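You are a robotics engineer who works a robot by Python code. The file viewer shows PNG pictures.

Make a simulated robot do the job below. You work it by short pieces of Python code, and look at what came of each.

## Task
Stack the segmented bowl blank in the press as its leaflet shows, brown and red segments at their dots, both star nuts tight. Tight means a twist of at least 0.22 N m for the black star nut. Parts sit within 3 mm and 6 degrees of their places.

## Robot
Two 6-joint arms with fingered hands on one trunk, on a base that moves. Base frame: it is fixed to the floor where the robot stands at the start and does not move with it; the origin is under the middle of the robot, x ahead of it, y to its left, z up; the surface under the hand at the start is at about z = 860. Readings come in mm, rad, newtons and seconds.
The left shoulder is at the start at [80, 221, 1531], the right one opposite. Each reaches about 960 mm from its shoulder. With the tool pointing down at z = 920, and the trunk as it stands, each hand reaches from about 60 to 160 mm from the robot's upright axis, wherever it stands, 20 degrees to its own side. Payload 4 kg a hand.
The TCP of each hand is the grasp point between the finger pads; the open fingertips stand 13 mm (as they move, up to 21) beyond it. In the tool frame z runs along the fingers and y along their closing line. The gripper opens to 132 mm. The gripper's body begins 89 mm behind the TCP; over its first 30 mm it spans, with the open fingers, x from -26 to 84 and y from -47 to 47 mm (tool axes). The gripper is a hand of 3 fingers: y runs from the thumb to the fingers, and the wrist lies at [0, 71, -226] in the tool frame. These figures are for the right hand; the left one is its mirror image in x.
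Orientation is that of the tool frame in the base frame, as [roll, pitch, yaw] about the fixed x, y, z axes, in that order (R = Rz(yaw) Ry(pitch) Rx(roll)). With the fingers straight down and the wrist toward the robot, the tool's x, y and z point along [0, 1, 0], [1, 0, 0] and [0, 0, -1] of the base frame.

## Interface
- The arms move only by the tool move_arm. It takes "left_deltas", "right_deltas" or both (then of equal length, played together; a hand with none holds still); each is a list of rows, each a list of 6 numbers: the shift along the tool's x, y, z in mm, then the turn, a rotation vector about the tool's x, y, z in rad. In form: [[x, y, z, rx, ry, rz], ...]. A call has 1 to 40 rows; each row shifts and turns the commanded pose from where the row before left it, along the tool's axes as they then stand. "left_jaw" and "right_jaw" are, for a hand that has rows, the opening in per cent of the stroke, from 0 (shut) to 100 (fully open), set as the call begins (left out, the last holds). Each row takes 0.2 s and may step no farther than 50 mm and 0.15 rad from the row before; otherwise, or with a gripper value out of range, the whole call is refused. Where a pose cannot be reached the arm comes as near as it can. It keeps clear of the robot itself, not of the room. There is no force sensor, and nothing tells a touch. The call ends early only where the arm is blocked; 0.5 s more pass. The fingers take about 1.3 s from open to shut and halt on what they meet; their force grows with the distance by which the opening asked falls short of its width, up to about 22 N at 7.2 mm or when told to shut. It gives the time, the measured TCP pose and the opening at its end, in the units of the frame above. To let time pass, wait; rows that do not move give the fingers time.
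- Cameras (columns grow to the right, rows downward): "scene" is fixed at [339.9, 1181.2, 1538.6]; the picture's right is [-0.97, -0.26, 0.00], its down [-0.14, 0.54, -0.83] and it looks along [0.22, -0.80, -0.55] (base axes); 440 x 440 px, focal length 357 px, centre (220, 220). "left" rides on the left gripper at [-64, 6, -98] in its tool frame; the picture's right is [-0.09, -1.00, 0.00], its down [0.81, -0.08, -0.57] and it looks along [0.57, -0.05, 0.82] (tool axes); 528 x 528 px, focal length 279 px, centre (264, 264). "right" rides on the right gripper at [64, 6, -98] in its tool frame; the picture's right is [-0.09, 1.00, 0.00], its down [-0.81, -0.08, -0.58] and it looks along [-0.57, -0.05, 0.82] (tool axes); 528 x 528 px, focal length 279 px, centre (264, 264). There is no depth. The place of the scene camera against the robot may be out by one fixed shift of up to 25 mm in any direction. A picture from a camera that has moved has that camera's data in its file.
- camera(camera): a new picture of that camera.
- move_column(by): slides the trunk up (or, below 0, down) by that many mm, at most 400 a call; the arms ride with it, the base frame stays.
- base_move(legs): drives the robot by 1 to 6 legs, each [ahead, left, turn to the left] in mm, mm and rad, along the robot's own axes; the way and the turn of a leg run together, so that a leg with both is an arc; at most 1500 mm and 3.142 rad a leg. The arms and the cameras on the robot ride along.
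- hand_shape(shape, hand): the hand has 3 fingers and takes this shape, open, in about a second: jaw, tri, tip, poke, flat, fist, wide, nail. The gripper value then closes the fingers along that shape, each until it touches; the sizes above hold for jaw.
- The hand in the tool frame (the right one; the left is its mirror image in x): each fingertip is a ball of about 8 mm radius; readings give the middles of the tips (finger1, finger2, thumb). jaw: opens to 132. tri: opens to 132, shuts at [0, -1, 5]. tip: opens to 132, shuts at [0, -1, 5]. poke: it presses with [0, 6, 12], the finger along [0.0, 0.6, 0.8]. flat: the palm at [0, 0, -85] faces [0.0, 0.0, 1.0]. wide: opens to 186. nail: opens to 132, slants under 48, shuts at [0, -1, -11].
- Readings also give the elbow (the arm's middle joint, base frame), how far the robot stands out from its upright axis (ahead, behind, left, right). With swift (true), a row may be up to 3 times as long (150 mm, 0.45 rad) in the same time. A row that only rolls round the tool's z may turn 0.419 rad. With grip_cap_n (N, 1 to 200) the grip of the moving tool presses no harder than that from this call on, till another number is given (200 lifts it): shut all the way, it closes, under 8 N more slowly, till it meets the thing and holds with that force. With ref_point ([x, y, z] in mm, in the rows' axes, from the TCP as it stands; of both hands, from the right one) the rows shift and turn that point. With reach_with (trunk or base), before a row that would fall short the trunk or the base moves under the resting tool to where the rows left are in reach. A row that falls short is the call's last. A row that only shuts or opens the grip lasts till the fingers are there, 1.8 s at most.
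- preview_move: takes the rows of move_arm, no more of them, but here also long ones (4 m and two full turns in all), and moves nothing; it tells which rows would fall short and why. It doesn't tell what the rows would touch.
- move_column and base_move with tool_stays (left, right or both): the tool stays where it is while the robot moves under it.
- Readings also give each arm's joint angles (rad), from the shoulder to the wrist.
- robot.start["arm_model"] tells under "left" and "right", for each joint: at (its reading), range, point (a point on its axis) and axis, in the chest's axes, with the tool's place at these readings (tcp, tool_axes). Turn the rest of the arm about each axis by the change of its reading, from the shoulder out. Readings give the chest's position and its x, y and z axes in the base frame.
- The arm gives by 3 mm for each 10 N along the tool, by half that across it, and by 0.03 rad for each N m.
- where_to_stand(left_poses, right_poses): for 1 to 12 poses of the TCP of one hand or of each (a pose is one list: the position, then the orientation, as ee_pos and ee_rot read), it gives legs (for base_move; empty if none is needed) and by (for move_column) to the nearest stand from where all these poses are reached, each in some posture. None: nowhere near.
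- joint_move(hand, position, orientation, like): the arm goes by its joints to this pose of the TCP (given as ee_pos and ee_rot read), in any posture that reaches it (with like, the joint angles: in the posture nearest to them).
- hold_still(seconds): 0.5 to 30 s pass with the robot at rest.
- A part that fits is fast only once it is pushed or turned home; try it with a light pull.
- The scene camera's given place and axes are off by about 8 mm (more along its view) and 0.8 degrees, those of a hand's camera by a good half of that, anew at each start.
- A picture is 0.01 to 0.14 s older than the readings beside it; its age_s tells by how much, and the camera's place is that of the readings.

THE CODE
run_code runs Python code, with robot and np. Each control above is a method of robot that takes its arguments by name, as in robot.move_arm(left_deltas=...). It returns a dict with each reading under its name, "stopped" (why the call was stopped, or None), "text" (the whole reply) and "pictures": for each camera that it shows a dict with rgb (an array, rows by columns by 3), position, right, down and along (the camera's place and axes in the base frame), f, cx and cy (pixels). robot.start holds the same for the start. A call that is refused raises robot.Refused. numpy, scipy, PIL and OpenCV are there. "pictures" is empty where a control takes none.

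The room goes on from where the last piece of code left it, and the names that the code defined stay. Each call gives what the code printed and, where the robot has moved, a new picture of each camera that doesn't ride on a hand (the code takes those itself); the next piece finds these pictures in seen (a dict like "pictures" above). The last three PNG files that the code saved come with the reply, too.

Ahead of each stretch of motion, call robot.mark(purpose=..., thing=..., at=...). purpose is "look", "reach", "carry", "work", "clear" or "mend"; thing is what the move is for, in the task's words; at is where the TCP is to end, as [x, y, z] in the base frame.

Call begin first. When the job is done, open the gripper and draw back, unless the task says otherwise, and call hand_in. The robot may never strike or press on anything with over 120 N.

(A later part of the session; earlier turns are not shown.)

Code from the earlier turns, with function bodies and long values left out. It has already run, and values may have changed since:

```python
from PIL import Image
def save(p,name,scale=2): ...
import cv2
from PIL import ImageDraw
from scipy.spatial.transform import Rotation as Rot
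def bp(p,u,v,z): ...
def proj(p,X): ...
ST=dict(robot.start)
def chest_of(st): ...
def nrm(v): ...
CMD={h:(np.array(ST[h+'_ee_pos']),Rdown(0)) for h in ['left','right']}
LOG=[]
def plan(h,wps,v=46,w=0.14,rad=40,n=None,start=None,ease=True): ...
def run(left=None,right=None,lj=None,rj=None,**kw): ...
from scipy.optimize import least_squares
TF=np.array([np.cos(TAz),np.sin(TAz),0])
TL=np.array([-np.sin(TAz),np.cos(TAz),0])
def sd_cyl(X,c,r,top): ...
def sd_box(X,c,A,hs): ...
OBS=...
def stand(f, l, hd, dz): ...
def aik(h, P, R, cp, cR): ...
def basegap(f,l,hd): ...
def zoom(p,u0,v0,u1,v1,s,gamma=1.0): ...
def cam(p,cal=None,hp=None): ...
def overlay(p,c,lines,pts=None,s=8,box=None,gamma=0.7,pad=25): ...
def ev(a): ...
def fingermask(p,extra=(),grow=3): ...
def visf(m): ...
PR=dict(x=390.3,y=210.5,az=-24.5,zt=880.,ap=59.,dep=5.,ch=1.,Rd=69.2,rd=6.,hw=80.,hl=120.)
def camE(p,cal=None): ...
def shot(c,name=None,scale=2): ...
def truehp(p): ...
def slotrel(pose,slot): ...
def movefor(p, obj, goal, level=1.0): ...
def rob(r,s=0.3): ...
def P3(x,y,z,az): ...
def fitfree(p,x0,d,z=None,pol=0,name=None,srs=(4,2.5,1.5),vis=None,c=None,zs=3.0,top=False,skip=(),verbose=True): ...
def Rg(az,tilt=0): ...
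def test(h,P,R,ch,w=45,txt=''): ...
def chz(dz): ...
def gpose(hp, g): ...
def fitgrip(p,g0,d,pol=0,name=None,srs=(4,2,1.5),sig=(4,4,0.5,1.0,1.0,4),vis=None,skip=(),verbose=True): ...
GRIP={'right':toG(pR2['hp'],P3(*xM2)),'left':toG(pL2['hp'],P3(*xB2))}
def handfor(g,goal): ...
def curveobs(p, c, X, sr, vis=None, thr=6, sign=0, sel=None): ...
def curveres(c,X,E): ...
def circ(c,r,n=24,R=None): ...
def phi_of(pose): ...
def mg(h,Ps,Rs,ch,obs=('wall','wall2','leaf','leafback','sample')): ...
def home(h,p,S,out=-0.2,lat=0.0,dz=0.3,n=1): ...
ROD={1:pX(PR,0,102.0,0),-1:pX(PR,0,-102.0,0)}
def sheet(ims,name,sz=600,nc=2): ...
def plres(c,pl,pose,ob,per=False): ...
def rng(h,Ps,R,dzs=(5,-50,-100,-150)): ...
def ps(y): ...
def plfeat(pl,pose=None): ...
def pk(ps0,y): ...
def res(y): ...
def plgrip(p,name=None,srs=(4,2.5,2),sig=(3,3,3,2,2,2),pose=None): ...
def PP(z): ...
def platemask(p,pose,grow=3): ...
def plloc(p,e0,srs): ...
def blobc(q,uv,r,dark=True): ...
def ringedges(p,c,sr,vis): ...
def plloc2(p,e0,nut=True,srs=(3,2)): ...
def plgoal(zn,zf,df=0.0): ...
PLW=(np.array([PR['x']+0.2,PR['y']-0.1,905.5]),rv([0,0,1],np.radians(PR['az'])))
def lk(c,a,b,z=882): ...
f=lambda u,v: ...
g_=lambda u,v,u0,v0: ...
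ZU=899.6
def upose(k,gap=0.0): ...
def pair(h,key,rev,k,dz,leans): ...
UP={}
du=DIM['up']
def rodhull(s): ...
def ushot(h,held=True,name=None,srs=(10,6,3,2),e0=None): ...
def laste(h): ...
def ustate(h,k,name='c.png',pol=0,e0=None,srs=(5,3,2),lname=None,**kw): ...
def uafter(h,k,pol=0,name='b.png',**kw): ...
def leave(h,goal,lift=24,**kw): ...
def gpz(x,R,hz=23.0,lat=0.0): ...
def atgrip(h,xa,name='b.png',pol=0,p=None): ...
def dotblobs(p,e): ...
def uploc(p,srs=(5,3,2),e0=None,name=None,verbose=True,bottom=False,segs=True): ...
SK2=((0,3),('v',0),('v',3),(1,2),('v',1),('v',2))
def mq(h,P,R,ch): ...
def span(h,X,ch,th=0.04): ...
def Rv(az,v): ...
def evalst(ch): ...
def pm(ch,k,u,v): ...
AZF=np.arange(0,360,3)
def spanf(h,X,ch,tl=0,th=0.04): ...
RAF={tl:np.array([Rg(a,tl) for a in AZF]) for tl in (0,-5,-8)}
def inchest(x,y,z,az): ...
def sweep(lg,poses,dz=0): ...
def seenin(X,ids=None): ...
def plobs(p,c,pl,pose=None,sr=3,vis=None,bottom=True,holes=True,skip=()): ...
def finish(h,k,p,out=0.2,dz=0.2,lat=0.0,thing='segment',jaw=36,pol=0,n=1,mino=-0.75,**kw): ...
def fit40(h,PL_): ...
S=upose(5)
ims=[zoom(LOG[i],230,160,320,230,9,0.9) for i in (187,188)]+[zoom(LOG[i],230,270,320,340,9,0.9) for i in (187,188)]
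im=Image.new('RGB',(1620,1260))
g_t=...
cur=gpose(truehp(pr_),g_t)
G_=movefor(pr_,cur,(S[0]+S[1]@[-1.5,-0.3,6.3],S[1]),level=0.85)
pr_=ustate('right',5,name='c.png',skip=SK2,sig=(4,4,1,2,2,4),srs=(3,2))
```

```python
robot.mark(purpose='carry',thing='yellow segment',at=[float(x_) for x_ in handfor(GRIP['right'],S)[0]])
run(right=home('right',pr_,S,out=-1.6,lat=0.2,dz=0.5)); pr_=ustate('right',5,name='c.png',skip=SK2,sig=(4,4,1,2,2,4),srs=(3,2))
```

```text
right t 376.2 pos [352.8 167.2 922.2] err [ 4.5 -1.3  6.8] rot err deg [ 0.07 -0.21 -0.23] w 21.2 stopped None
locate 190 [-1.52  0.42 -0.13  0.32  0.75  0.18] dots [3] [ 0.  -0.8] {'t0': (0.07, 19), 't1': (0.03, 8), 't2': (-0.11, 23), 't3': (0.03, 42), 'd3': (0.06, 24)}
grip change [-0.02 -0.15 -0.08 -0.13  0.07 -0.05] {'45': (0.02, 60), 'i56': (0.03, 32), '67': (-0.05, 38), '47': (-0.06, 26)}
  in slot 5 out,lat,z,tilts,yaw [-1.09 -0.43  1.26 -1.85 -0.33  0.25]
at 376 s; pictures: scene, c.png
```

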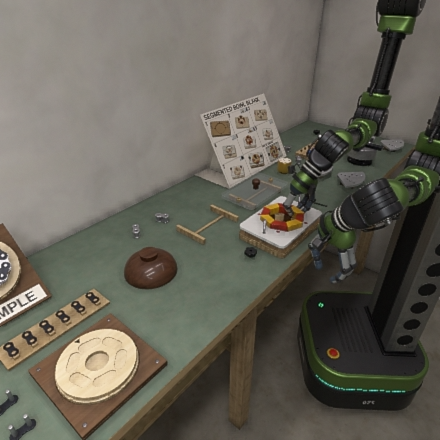

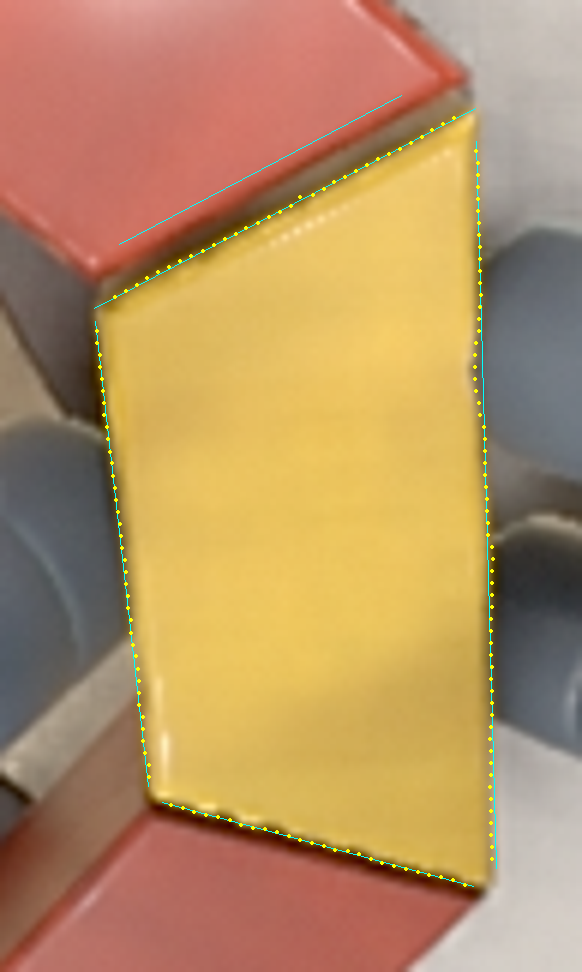

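```python
robot.mark(purpose='clear',thing='yellow segment',at=[float(x_) for x_ in handfor(GRIP['right'],S)[0]])
run(right=[CMD['right']],rj=36/1.32); pr_=uafter('right',5,skip=SK2); uploc(pr_,(2,1.5),None,'a.png')
```

```text
right t 377.5 pos [352.7 167.3 921.9] err [ 4.4 -1.2  6.5] rot err deg [ 0.07 -0.21 -0.23] w 37.8 stopped None
locate 191 [-1.45  0.54 -0.31 -0.11  0.07 -0.1 ] dots [3] [-0.  0.] {'t0': (0.01, 19), 't1': (0.05, 6), 't2': (-0.02, 32), 't3': (0.02, 40), 'd3': (-0.07, 24)}
seg [ 353.54  169.1   899.78 -138.38] {'45': (0.02, 59), 'i56': (0.47, 32), '67': (-0.14, 38), '47': (-0.17, 26)}
  placed 5 [-1.75 -0.23  0.18  0.    0.   -1.12]
locate 191 [-1.45  0.54 -0.31 -0.11  0.07 -0.1 ] dots [3] [-0.  0.] {'t0': (0.01, 20), 't1': (0.05, 6), 't2': (-0.02, 32), 't3': (0.02, 40), 'd3': (-0.07, 24)}
at 378 s; pictures: scene, b.png, a.png
```

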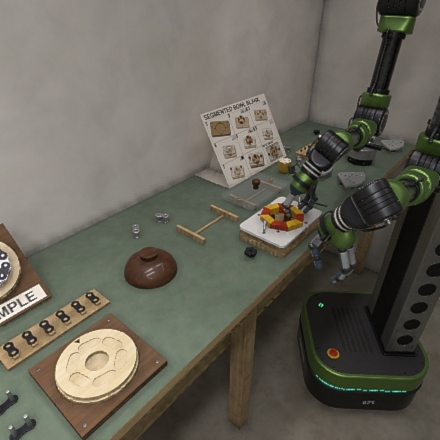

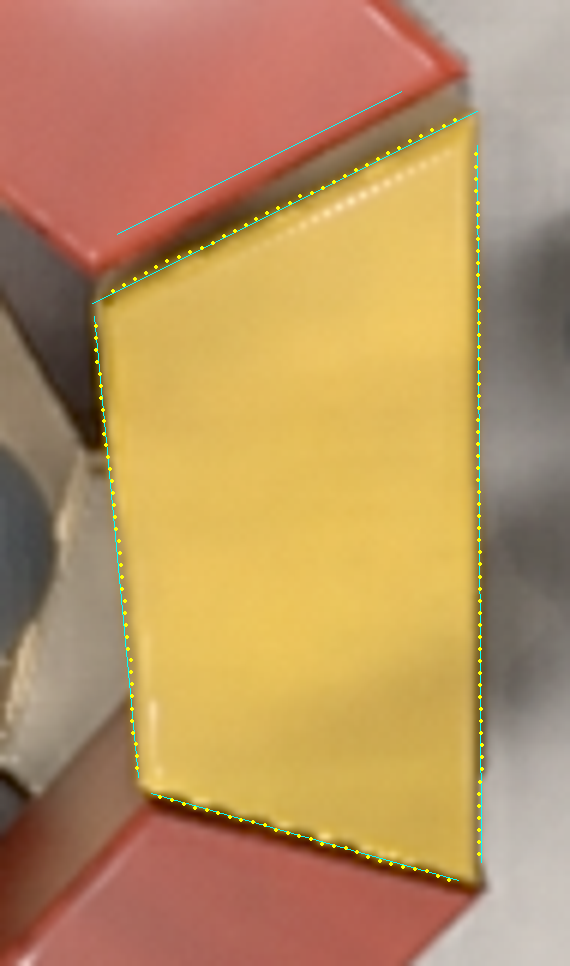

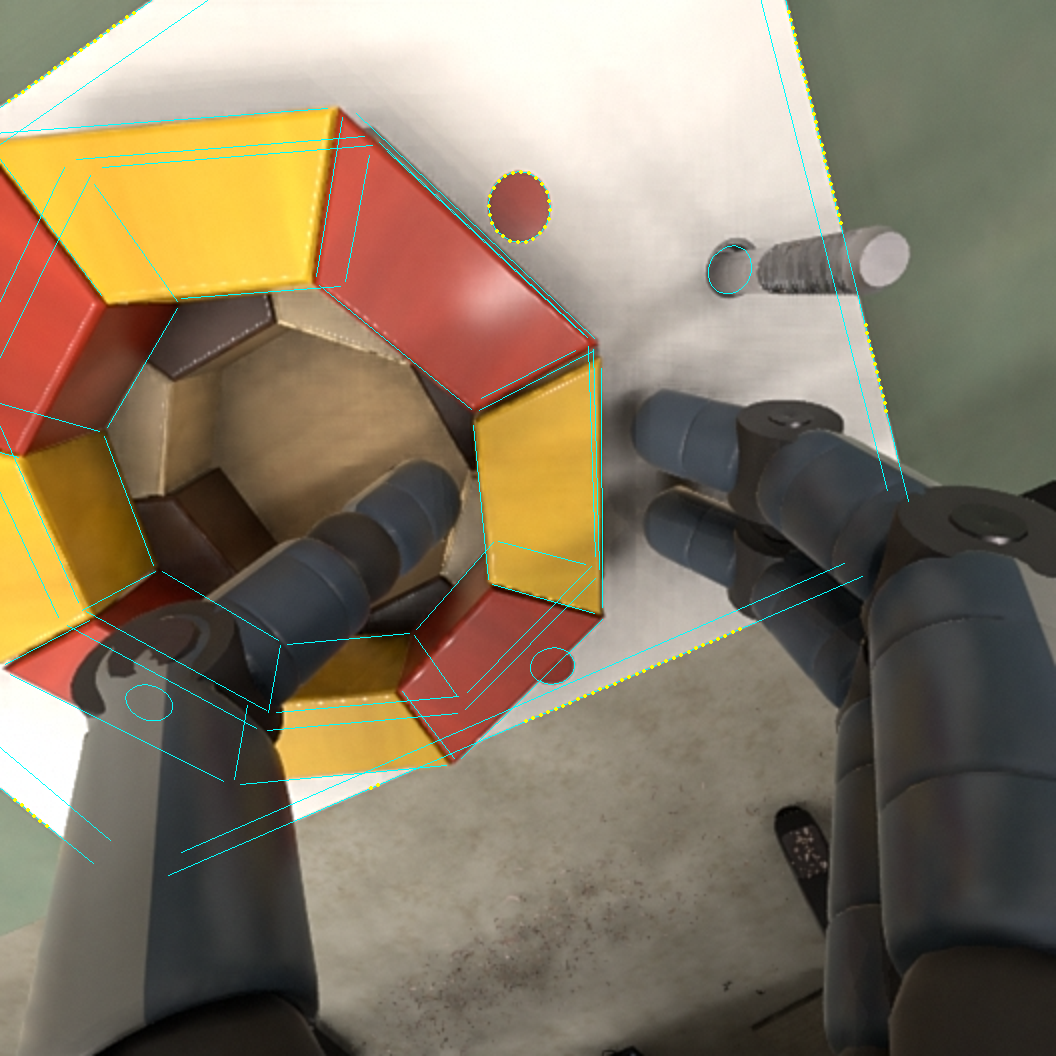

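```python
for k in (6,7,0,1,4):
    Sx=upose(k); x=fitfree(pr_,[*UP[k][0][:2],phi_of(UP[k])],du,ZU,zs=0.2,srs=(4,2.5,1.5),vis=visf(fingermask(pr_,grow=2)),skip=((0,1),(1,2),(2,3),(0,3),('v',0),('v',1),('v',2),('v',3)),verbose=False); print(k,slotrel(P3(*x),Sx))
print([ (i,LOG[i]['cam'],proj(camE(LOG[i]),np.array([535,-45,915.]))[0].round().tolist(),round(np.linalg.norm(LOG[i]['position']-np.array([535,-45,915.])))) for i in range(len(LOG)) if LOG[i]['cam']!='scene' and proj(camE(LOG[i]),np.array([535,-45,915.]))[1]>30 and (np.abs(proj(camE(LOG[i]),np.array([535,-45,915.]))[0]-[264,230])<[280,245]).all()])
zoom(shot('scene'),215,165,300,215,12).save('a.png'); zoom(LOG[142],370,80,528,400,4,0.8).save('b.png')
```

```text
6 [-0.5   1.15 -0.38  0.    0.    1.03]
7 [-0.51  0.53  0.05  0.    0.    0.77]
0 [-0.41  0.23  0.    0.    0.   -0.12]
1 [ 0.39 -0.21 -0.    0.    0.    1.9 ]
4 [-1.01 -0.88 -0.05  0.    0.    0.03]
[(3, 'left', [440.0, 461.0], 292), (9, 'left', [511.0, 366.0], 408), (17, 'left', [523.0, 384.0], 409), (25, 'left', [28.0, 225.0], 301), (32, 'left', [114.0, 420.0], 345), (33, 'left', [97.0, 464.0], 338), (35, 'left', [94.0, 466.0], 343), (37, 'left', [96.0, 467.0], 343), (38, 'left', [94.0, 466.0], 343), (39, 'left', [90.0, 465.0], 346), (40, 'left', [98.0, 464.0], 337), (41, 'left', [99.0, 464.0], 336), (175, 'right', [515.0, 441.0], 827)]
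at 378 s; pictures: a.png, b.png
```

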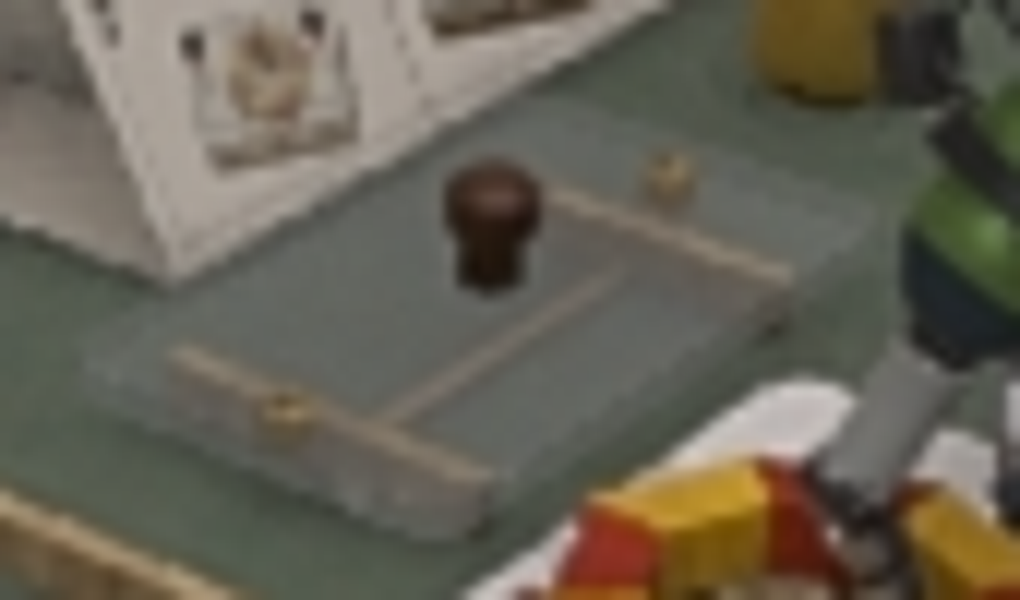

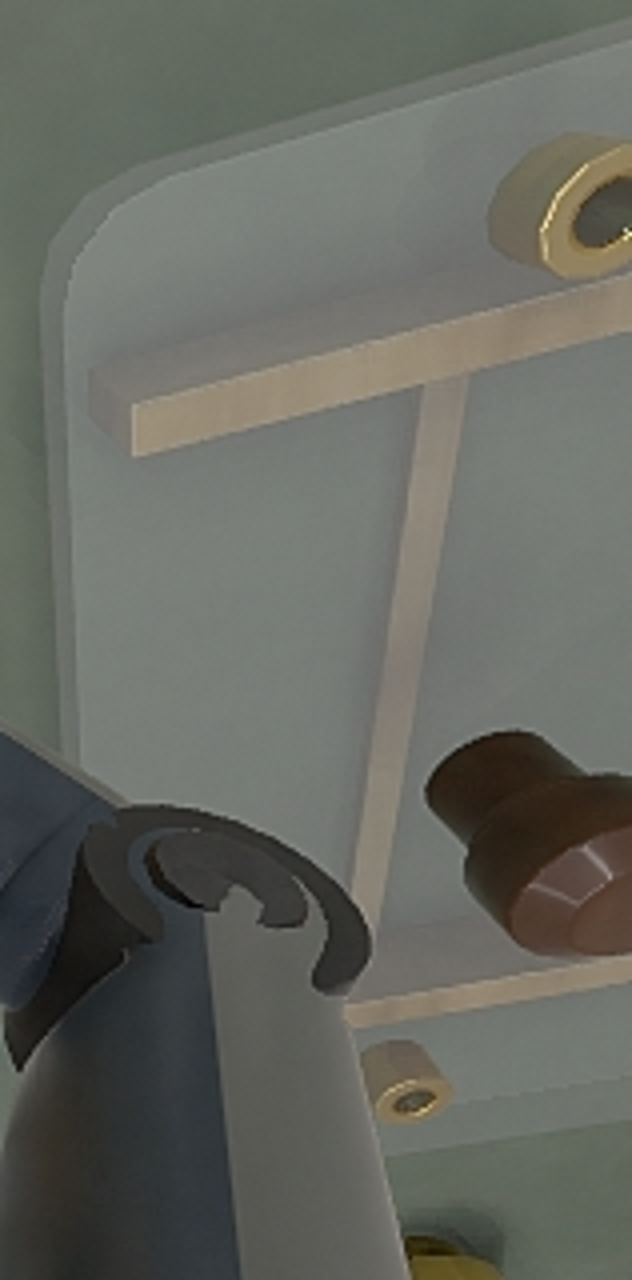

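```python
c=camE(LOG[142])
for z in (894,898,902):
    A_,B_=bp(c,523,133,z),bp(c,473,355.3,z); print(z,A_.round(1),B_.round(1),np.linalg.norm(A_-B_).round(1),((A_+B_)/2).round(1),np.degrees(np.arctan2(*(A_-B_)[[1,0]])).round(1))
print(bp(c,492.5,277.5,890).round(1))
Xk=np.array([540,40,915.])
for X_ in (Xk,np.array([583,131,898.]),np.array([497,-52,898.])): print(seenin(X_))
```

```text
894 [557.5  93.7 894. ] [472.7 -89.2 894. ] 201.6 [515.1   2.3 894. ] 65.1
898 [555.4  96.5 898. ] [472.7 -82.  898. ] 196.7 [514.    7.2 898. ] 65.1
902 [553.3  99.2 902. ] [472.6 -74.9 902. ] 191.9 [513.   12.2 902. ] 65.1
[515.8  -7.  890. ]
[(27, 'r', 18, 388, 238), (26, 'r', 35, 352, 243), (32, 'l', 191, 418, 295)]
[(1, 'l', 392, 90, 205), (92, 'l', 246, 426, 208), (91, 'l', 249, 419, 210), (93, 'l', 247, 415, 211), (94, 'l', 248, 414, 211), (98, 'l', 332, 436, 216)]
[(142, 'l', 491, 327, 309), (86, 'l', 496, 244, 314), (63, 'l', 301, 454, 367), (10, 'l', 514, 433, 377)]
at 378 s; pictures: none, as the robot has not moved
```

```python
Xk=np.array([515,0,915.]); L_=[]
for i,q in enumerate(LOG):
    if q['cam']=='scene': continue
    (u,v),z=proj(camE(q),Xk)
    if z>30 and 5<u<523 and 5<v<470: L_.append((i,q['cam'][0],round(u),round(v),round(np.linalg.norm(q['position']-Xk)),int(fingermask(q,grow=0)[int(v),int(u)])))
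print(sorted(L_,key=lambda t:t[4]))
save(LOG[26],'a.png',2); save(LOG[86],'b.png',2); save(LOG[25],'c.png',2)
```

```text
[(142, 'l', 512, 294, 258, 0), (42, 'r', 518, 375, 279, 1), (41, 'l', 127, 453, 291, 1), (40, 'l', 126, 453, 292, 1), (33, 'l', 125, 453, 293, 1), (35, 'l', 121, 455, 298, 1), (37, 'l', 123, 457, 298, 1), (38, 'l', 121, 455, 298, 1), (32, 'l', 140, 406, 301, 1), (39, 'l', 117, 454, 301, 1), (63, 'l', 345, 462, 329, 1), (139, 'l', 85, 466, 357, 1), (9, 'l', 495, 344, 363, 0), (17, 'l', 507, 362, 364, 0), (96, 'r', 456, 463, 577, 1), (106, 'r', 457, 463, 577, 1), (114, 'r', 456, 463, 577, 1)]
at 378 s; pictures: a.png, b.png, c.png
```

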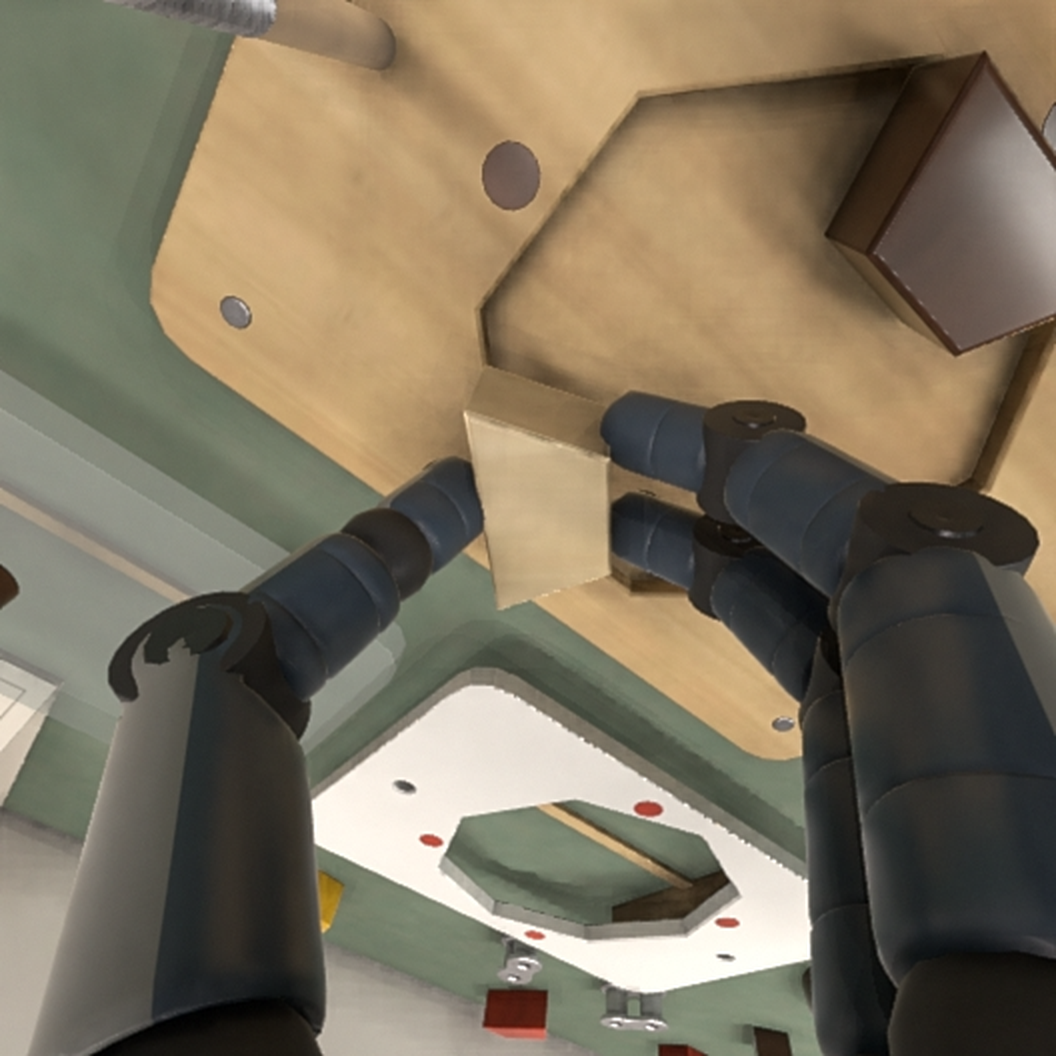

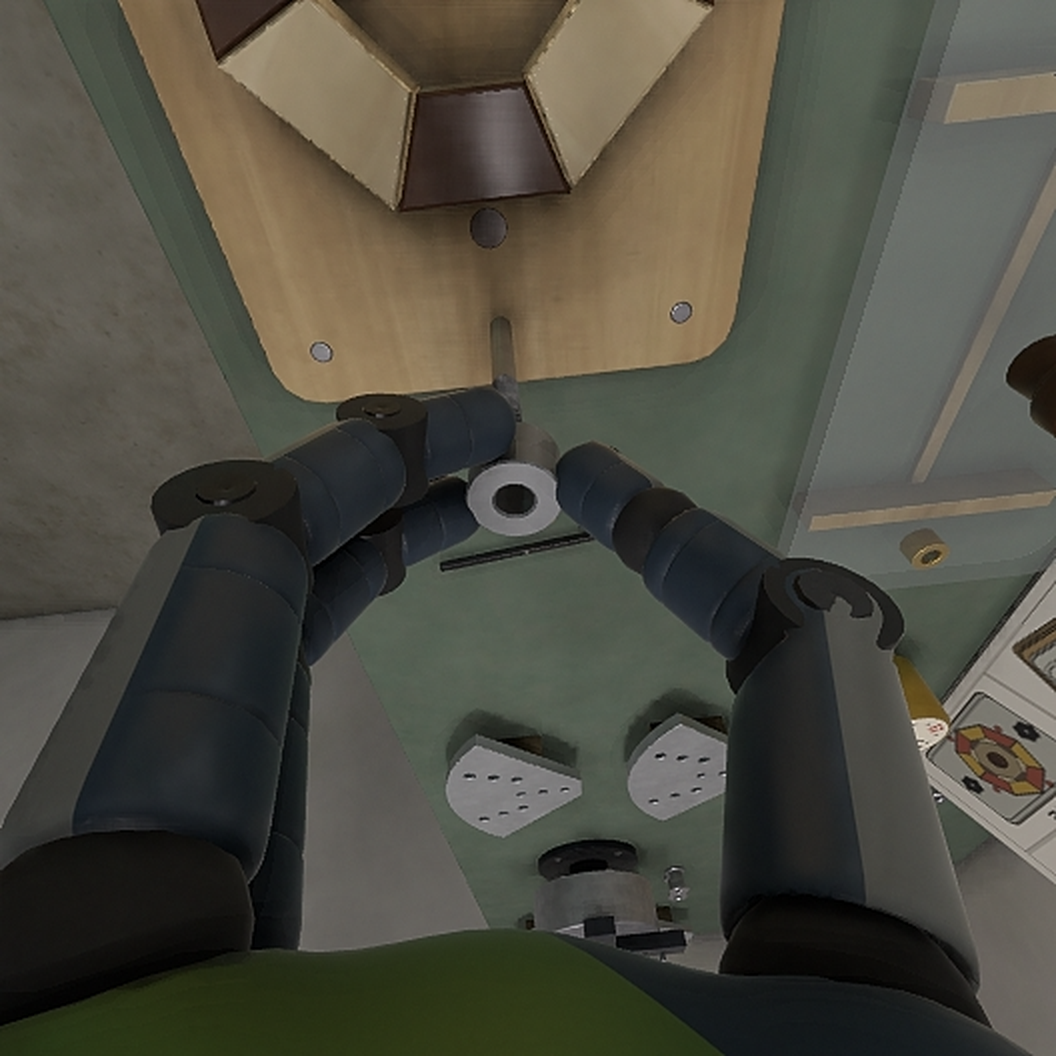

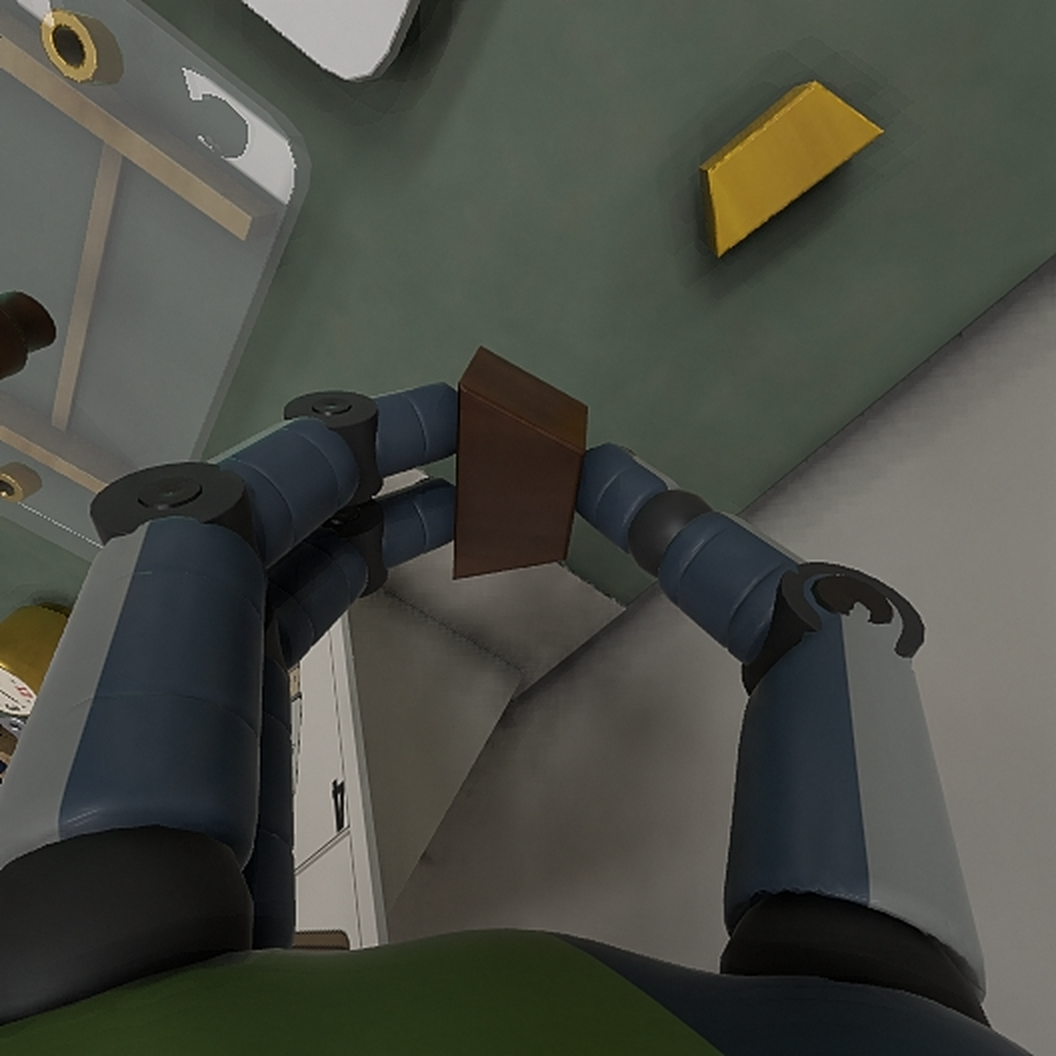

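```python
def tri2(obs):
    A=np.zeros((3,3)); b=np.zeros(3)
    for i,u,v in obs:
        c=camE(LOG[i]); d=nrm(np.array(c['along'])+(u-c['cx'])/c['f']*np.array(c['right'])+(v-c['cy'])/c['f']*np.array(c['down'])); M=np.eye(3)-np.outer(d,d); A+=M; b+=M@c['position']
    X=np.linalg.solve(A,b); print(X.round(1),[(proj(camE(LOG[i]),X)[0]-[u,v]).round(1).tolist() for i,u,v in obs]); return X
Bn=tri2([(142,523,133),(25,34,23)]); Bf=tri2([(142,473,355.3),(86,465,277.3),(25,3,243.5),(143,502.3,392.7)]); print(np.linalg.norm(Bn-Bf),(Bn+Bf)/2)
Kb=tri2([(142,492.5,275),(25,13,160)])
sheet([zoom(LOG[9],440,300,528,388,7,0.7),zoom(LOG[17],440,315,528,403,7,0.7),zoom(LOG[142],460,250,528,330,8,0.7),zoom(LOG[32],90,370,190,470,6,0.7)],'a.png',600,2)
```

```text
[559.4  92.3 890.7] [[-0.1, -1.5], [-0.6, 1.2]]
[473.4 -94.7 890.3] [[0.3, -0.9], [-0.2, 1.0], [-0.3, -0.2], [0.1, -0.2]]
205.7710903637322 [516.393  -1.216 890.452]
[516.1  -1.5 891.9] [[-0.1, -0.5], [-0.3, 0.3]]
at 378 s; pictures: a.png
```

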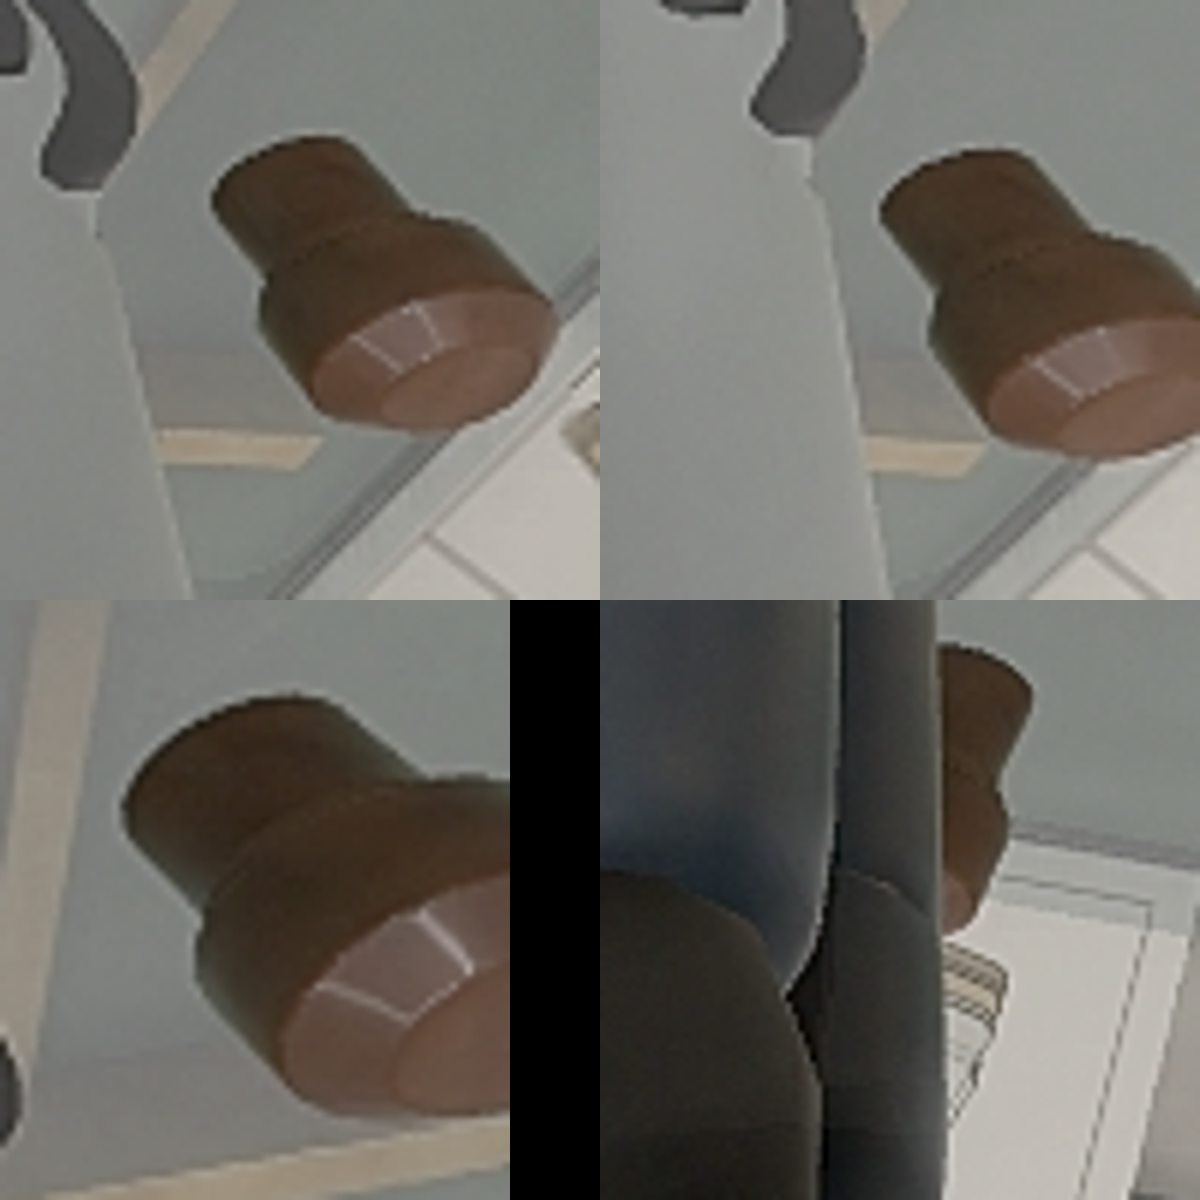

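```python
KN=np.array([516.3,-1.3,890.6]); c=camE(LOG[9])
def onaxis(c,u,v,xy):
    zs=np.arange(880,945,0.25); uv=proj(c,np.c_[np.tile(xy,(len(zs),1)),zs])[0]; d=np.linalg.norm(uv-[u,v],axis=1); return zs[d.argmin()],d.min().round(1)
print('top',onaxis(c,507,356.7,KN[:2]),'head upper rim',onaxis(c,440+435/6.82,300+355/6.82,KN[:2]))
PROF=[(10,0),(10,13),(15,17),(15,28),(9.5,32)]
overlay(LOG[9],c,[np.vstack([circ(KN+[0,0,z],r,32),circ(KN+[0,0,z],r,32)[:1]]) for r,z in PROF],s=10,pad=8).save('a.png')
OBS['knob']=lambda X:sd_cyl(X,KN[:2],16,923); OBS['lid']=lambda X:sd_box(X,np.array([516.3,-1.3,876.]),PLW[1],np.array([83,125,15.]))
ch=chest_of(ST); pc=np.r_[PR['x'],PR['y'],0]; q=LOG[152]
for az in range(50,200,10):
    m=mg('left',[KN+[0,0,25],KN+[0,0,70],pc+[0,0,958],pc+[0,0,998]],[Rg(az)]*4,ch); vis_=[]
    for s_ in (1,-1):
        X=Rg(az).T@(ev(65.2)*102*s_+[0,0,-25.6]); u,v=proj(cam(q),q['hp'][0]+q['hp'][1]@X)[0]; ok=8<u<520 and 8<v<520 and not fingermask(q,grow=3)[int(v),int(u)]; vis_.append((round(u),round(v),bool(ok)))
    print(az,m.round(2),vis_)
zoom(LOG[19],420,20,528,170,6,0.5).save('b.png')
```

```text
top (np.float64(928.75), np.float64(0.4)) head upper rim (np.float64(924.0), np.float64(0.9))
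50 [ 0.26  0.14 -0.23 -0.32] [(76, 252, False), (470, 188, True)]
60 [ 0.34  0.23 -0.14 -0.23] [(60, 223, True), (458, 222, True)]
70 [ 0.43  0.32 -0.05 -0.13] [(47, 189, True), (442, 251, True)]
80 [ 0.52  0.42  0.05 -0.03] [(40, 151, True), (424, 276, False)]
90 [0.62 0.52 0.16 0.07] [(40, 110, True), (403, 296, False)]
100 [0.72 0.61 0.27 0.18] [(49, 66, True), (381, 313, False)]
110 [0.82 0.7  0.38 0.29] [(69, 21, True), (358, 327, False)]
120 [0.65 0.59 0.49 0.39] [(101, -19, False), (334, 337, True)]
130 [0.44 0.39 0.57 0.48] [(144, -53, False), (310, 344, True)]
140 [0.22 0.18 0.55 0.45] [(197, -75, False), (285, 348, True)]
150 [-0.03 -0.04  0.44  0.4 ] [(255, -83, False), (261, 350, True)]
160 [-0.01 -0.02  0.23  0.2 ] [(313, -76, False), (236, 348, True)]
170 [ 0.23  0.2   0.01 -0.01] [(366, -54, False), (212, 344, True)]
180 [ 0.46  0.41 -0.05 -0.06] [(410, -20, False), (187, 337, True)]
190 [0.66 0.6  0.18 0.15] [(443, 21, True), (163, 327, True)]
at 378 s; pictures: a.png, b.png
```

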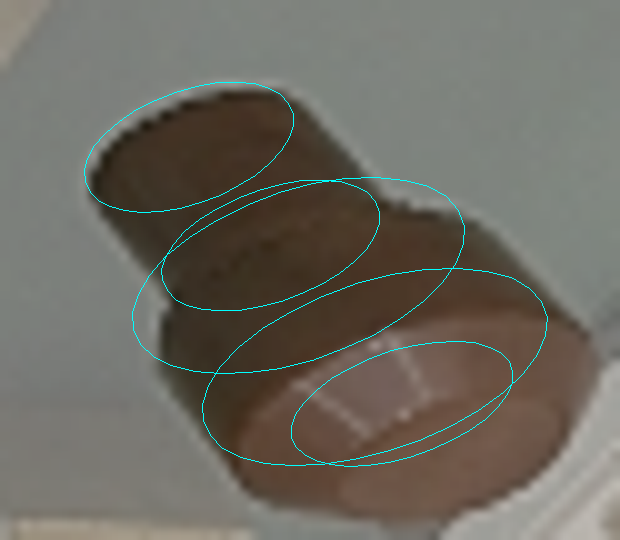

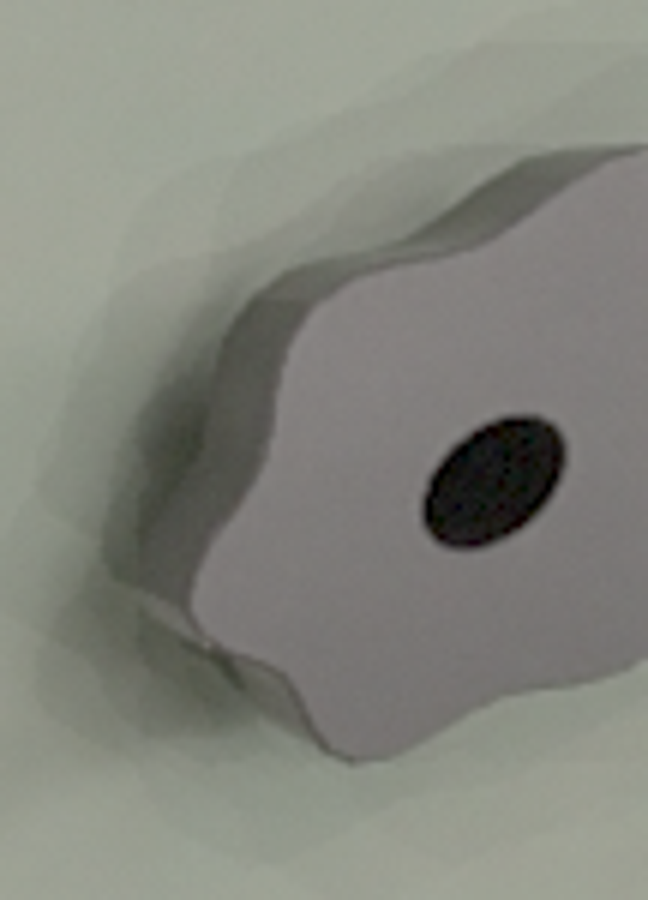

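```python
PROF=[(10,0),(10,17),(15,22),(15,33.5),(9.5,38)]; OBS['knob']=lambda X:sd_cyl(X,KN[:2],16,929)
NUT=dict(r0=16.3,a=1.6,b=0.0,rh=4.0,t=9.0,H=21.0)
def star(ctr,ph,N=NUT,R=np.eye(3),n=72,dz=0):
    th=np.arange(n)*2*np.pi/n; r=N['r0']+N['a']*np.cos(6*th)+N['b']*np.cos(12*th); th=th+np.radians(ph)
    return ctr+np.c_[r*np.cos(th),r*np.sin(th),np.full(n,dz)]@R.T
def nutfit(p,c,ctr,ph,srs=(5,3,2),keys=(),zs=1.0,vis=None,name=None,R0=np.eye(3),ts=0.01,N=None,verbose=True):
    N=dict(N or NUT); y=np.r_[ctr,ph,0,0,[N[k] for k in keys]]; z0=ctr[2]
    def geo(y):
        M={**N,**dict(zip(keys,y[6:]))}; R=Rot.from_rotvec(np.radians([y[4],y[5],0])).as_matrix()@R0
        return star(y[:3],y[3],M,R),circ(y[:3],M['rh'],24,R),star(y[:3],y[3],M,R,dz=-M['t'])
    for sr in srs:
        T_,H_,B_=geo(y); t=np.roll(T_,-1,0)-np.roll(T_,1,0); nn=np.c_[t[:,1],-t[:,0],0*t[:,0]]; nn/=np.linalg.norm(nn,axis=1)[:,None]; v=c['position']-T_; v/=np.linalg.norm(v,axis=1)[:,None]; fc=(nn*v).sum(1)
        Et=curveobs(p,c,T_,sr,vis,3,0,sel=fc<-0.02); Ei=curveobs(p,c,T_,min(sr,2),vis,3,-1,sel=fc>0.2); Eh=curveobs(p,c,H_,min(sr,4),vis,4,1); Eb=curveobs(p,c,B_,min(sr,3),vis,3,1,sel=fc>0.25) if 't' in keys else np.zeros((0,5))
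        def res(y):
            T_,H_,B_=geo(y); r=[rob(curveres(c,X_,E),0.4)*w for X_,E,w in ((T_,Et,0.6),(T_,Ei,0.5),(H_,Eh,0.8),(B_,Eb,0.4)) if len(E)]
            return np.concatenate(r+[[(y[2]-z0)/zs,y[4]/ts,y[5]/ts,(y[3]-ph)/60]])
        y=least_squares(res,y).x
    T_,H_,B_=geo(y)
    if verbose: print('nut',y.round(2),[(len(E),round(float(np.sqrt((curveres(c,X_,E)**2).mean())),2)) for X_,E in ((T_,Et),(T_,Ei),(H_,Eh),(B_,Eb)) if len(E)])
    if name: overlay(p,c,[np.vstack([X_,X_[:1]]) for X_ in ((T_,H_,B_) if 't' in keys else (T_,H_))],np.vstack([E[:,1:3] for E in (Et,Ei,Eh,Eb)]),s=0,pad=15,gamma=0.55).save(name)
    return y
c=camE(LOG[19]); h_=bp(c,420+495/6,20+483/6,881.3)
for u_,v_ in ((192,605),(355,762),(320,305)): d_=bp(c,420+u_/6,20+v_/6,881.3)-h_; print(np.linalg.norm(d_).round(1),np.degrees(np.arctan2(d_[1],d_[0])).round(1)%60)
yN2=nutfit(LOG[19],c,h_,np.degrees(np.arctan2(d_[1],d_[0]))%60,keys=('r0','a','b','rh','t'),zs=0.1,name='a.png')
ch2=chz(74); q=LOG[152]
for az in (62,66,70,74,78):
    m=np.r_[mg('left',[KN+[0,0,32],KN+[0,0,75]],[Rg(az)]*2,ch),mg('left',[KN+[0,0,106],pc+[0,0,964],pc+[0,0,1004]],[Rg(az)]*3,ch2)]; vis_=[]
    for s_ in (1,-1):
        X=Rg(az).T@(ev(65.2)*102*s_+[0,0,-32]); u,v=proj(cam(q),q['hp'][0]+q['hp'][1]@X)[0]; ok=8<u<520 and 8<v<520 and not fingermask(q,grow=8)[int(v),int(u)]; vis_.append((round(u),round(v),bool(ok)))
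    print(az,m.round(2),vis_)
```

```text
18.7 31.0
18.8 31.1
18.6 31.30000000000001
nut [ 323.98 -759.67  881.3    31.27   -0.     -0.     17.03    1.62    0.02    4.09   12.51] [(12, 0.27), (18, 0.16), (24, 0.11), (9, 0.62)]
62 [ 0.34  0.24  0.34  0.03 -0.06] [(64, 211, True), (448, 222, True)]
66 [ 0.37  0.27  0.37  0.07 -0.02] [(59, 198, True), (443, 234, True)]
70 [0.41 0.31 0.41 0.1  0.01] [(55, 185, True), (436, 245, True)]
74 [0.45 0.35 0.45 0.14 0.05] [(52, 170, True), (430, 255, True)]
78 [0.49 0.39 0.49 0.18 0.09] [(50, 155, True), (422, 265, False)]
at 378 s; pictures: a.png
```

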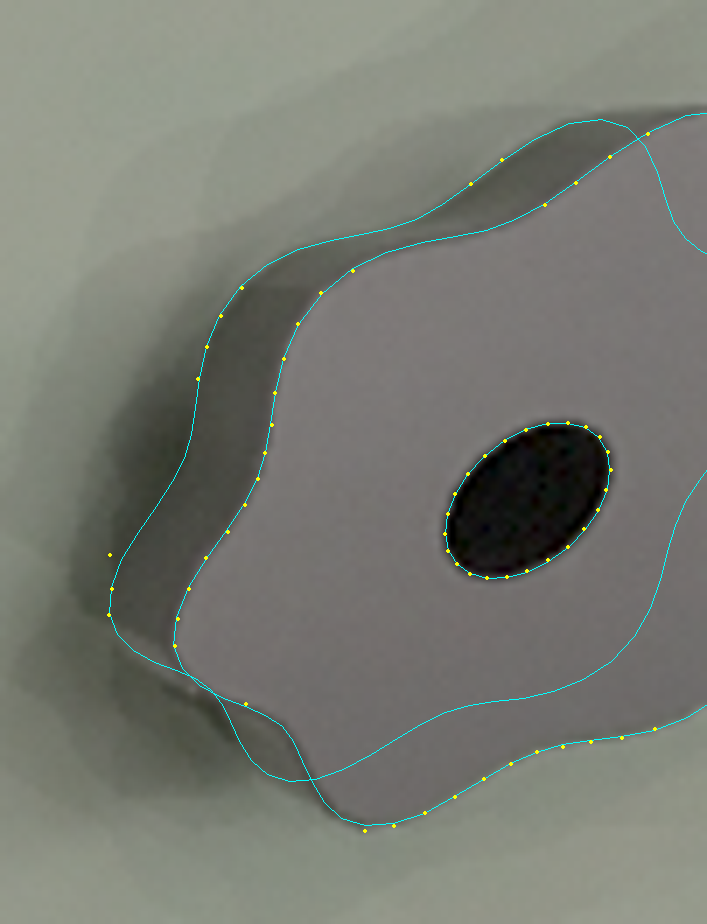

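```python
NUT.update(r0=17.0,a=1.6,rh=4.1,t=12.5)
def sector(h,xy,ch,tl=0,zs=(950,975),th=0.06,sg=1):
    ok=np.ones(len(AZF),bool)
    for z in zs:
        Q,m=aik(h,np.tile(np.r_[xy,z],(len(AZF),1)),RAF[tl],*ch); ok&=(m>th)&(Q[:,6]*sg>0)
    if not ok.any(): return 0,0,0
    o=np.argsort(Q[:,6]); best=(0,0,0); cur=[]
    for i in o:
        cur=cur+[i] if ok[i] else []
        if len(cur)>1 and (len(cur)-1)*3>best[0]: best=((len(cur)-1)*3,int(AZF[cur[0]]),int(AZF[cur[-1]]))
    return best
res_=[]
for f_ in range(-330,1,30):
  for l_ in range(-180,421,30):
    for hd in (-10,0,10,20,30,40,50):
        if min(basegap(f_,l_,hd))<25: continue
        ch_=stand(f_,l_,hd,53); a=sector('left',ROD[1][:2],ch_); b=sector('right',ROD[-1][:2],ch_)
        if min(a[0],b[0])>=123:
            ml=mg('left',[pc+[0,0,964],pc+[0,0,1006]],[Rg(72)]*2,ch_).min()
            res_.append((round(np.hypot(f_-5,l_+4)+3*abs(hd-38.5)),f_,l_,hd,a,b,round(ml,2)))
res_.sort(key=lambda r:r[0])
for r in res_[:12]: print(r)
print(); res_.sort(key=lambda r:-min(r[4][0],r[5][0]))
for r in res_[:12]: print(r)
```

```text
(151, 0, -150, 40, (123, 69, 192), (129, 15, 246), np.float64(-0.06))
(177, -120, -90, 30, (126, 54, 180), (123, 354, 231), np.float64(0.08))
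(273, -210, 30, 20, (123, 45, 168), (123, 339, 216), np.float64(0.24))
(309, -240, 60, 20, (126, 36, 162), (123, 333, 210), np.float64(0.31))
(442, -300, 180, 10, (132, 18, 150), (132, 327, 195), np.float64(0.46))
(458, -300, 210, 10, (132, 15, 147), (123, 315, 192), np.float64(0.5))
(610, -330, 360, 0, (126, 6, 132), (126, 303, 177), np.float64(0.68))

(442, -300, 180, 10, (132, 18, 150), (132, 327, 195), np.float64(0.46))
(610, -330, 360, 0, (126, 6, 132), (126, 303, 177), np.float64(0.68))
(151, 0, -150, 40, (123, 69, 192), (129, 15, 246), np.float64(-0.06))
(177, -120, -90, 30, (126, 54, 180), (123, 354, 231), np.float64(0.08))
(273, -210, 30, 20, (123, 45, 168), (123, 339, 216), np.float64(0.24))
(309, -240, 60, 20, (126, 36, 162), (123, 333, 210), np.float64(0.31))
(458, -300, 210, 10, (132, 15, 147), (123, 315, 192), np.float64(0.5))
at 378 s; pictures: none, as the robot has not moved
```

```python
def floormap(i,f0=-1300,f1=300,l0=-700,l1=900,s=2.0):
    q=LOG[i]; c=camE(q) if q['cam']!='scene' else q; n=int((f1-f0)/s); ff,ll=np.meshgrid(np.linspace(f1,f0,n),np.linspace(l1,l0,n),indexing='ij'); X=ff[...,None]*TF+ll[...,None]*TL
    uv,zz=proj(c,X.reshape(-1,3)); uv=uv.reshape(n,n,2).astype(np.float32); uv[zz.reshape(n,n)<50]=-10
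    im=Image.fromarray(cv2.remap(np.ascontiguousarray(q['rgb']),uv[...,0]-.5,uv[...,1]-.5,cv2.INTER_LINEAR)); d=ImageDraw.Draw(im)
    for f_ in range(-1200,301,200): d.line([(0,(f1-f_)/s),(n,(f1-f_)/s)],fill=(0,255,255)); d.text((2,(f1-f_)/s),'f%d'%f_,fill=(255,255,0))
    for l_ in range(-600,901,200): d.line([((l1-l_)/s,0),((l1-l_)/s,n)],fill=(0,255,255)); d.text(((l1-l_)/s,12),'l%d'%l_,fill=(255,255,0))
    return im
sheet([floormap(i) for i in (167,184,160,124)],'a.png',800,2)
```

```text
at 378 s; pictures: a.png
```

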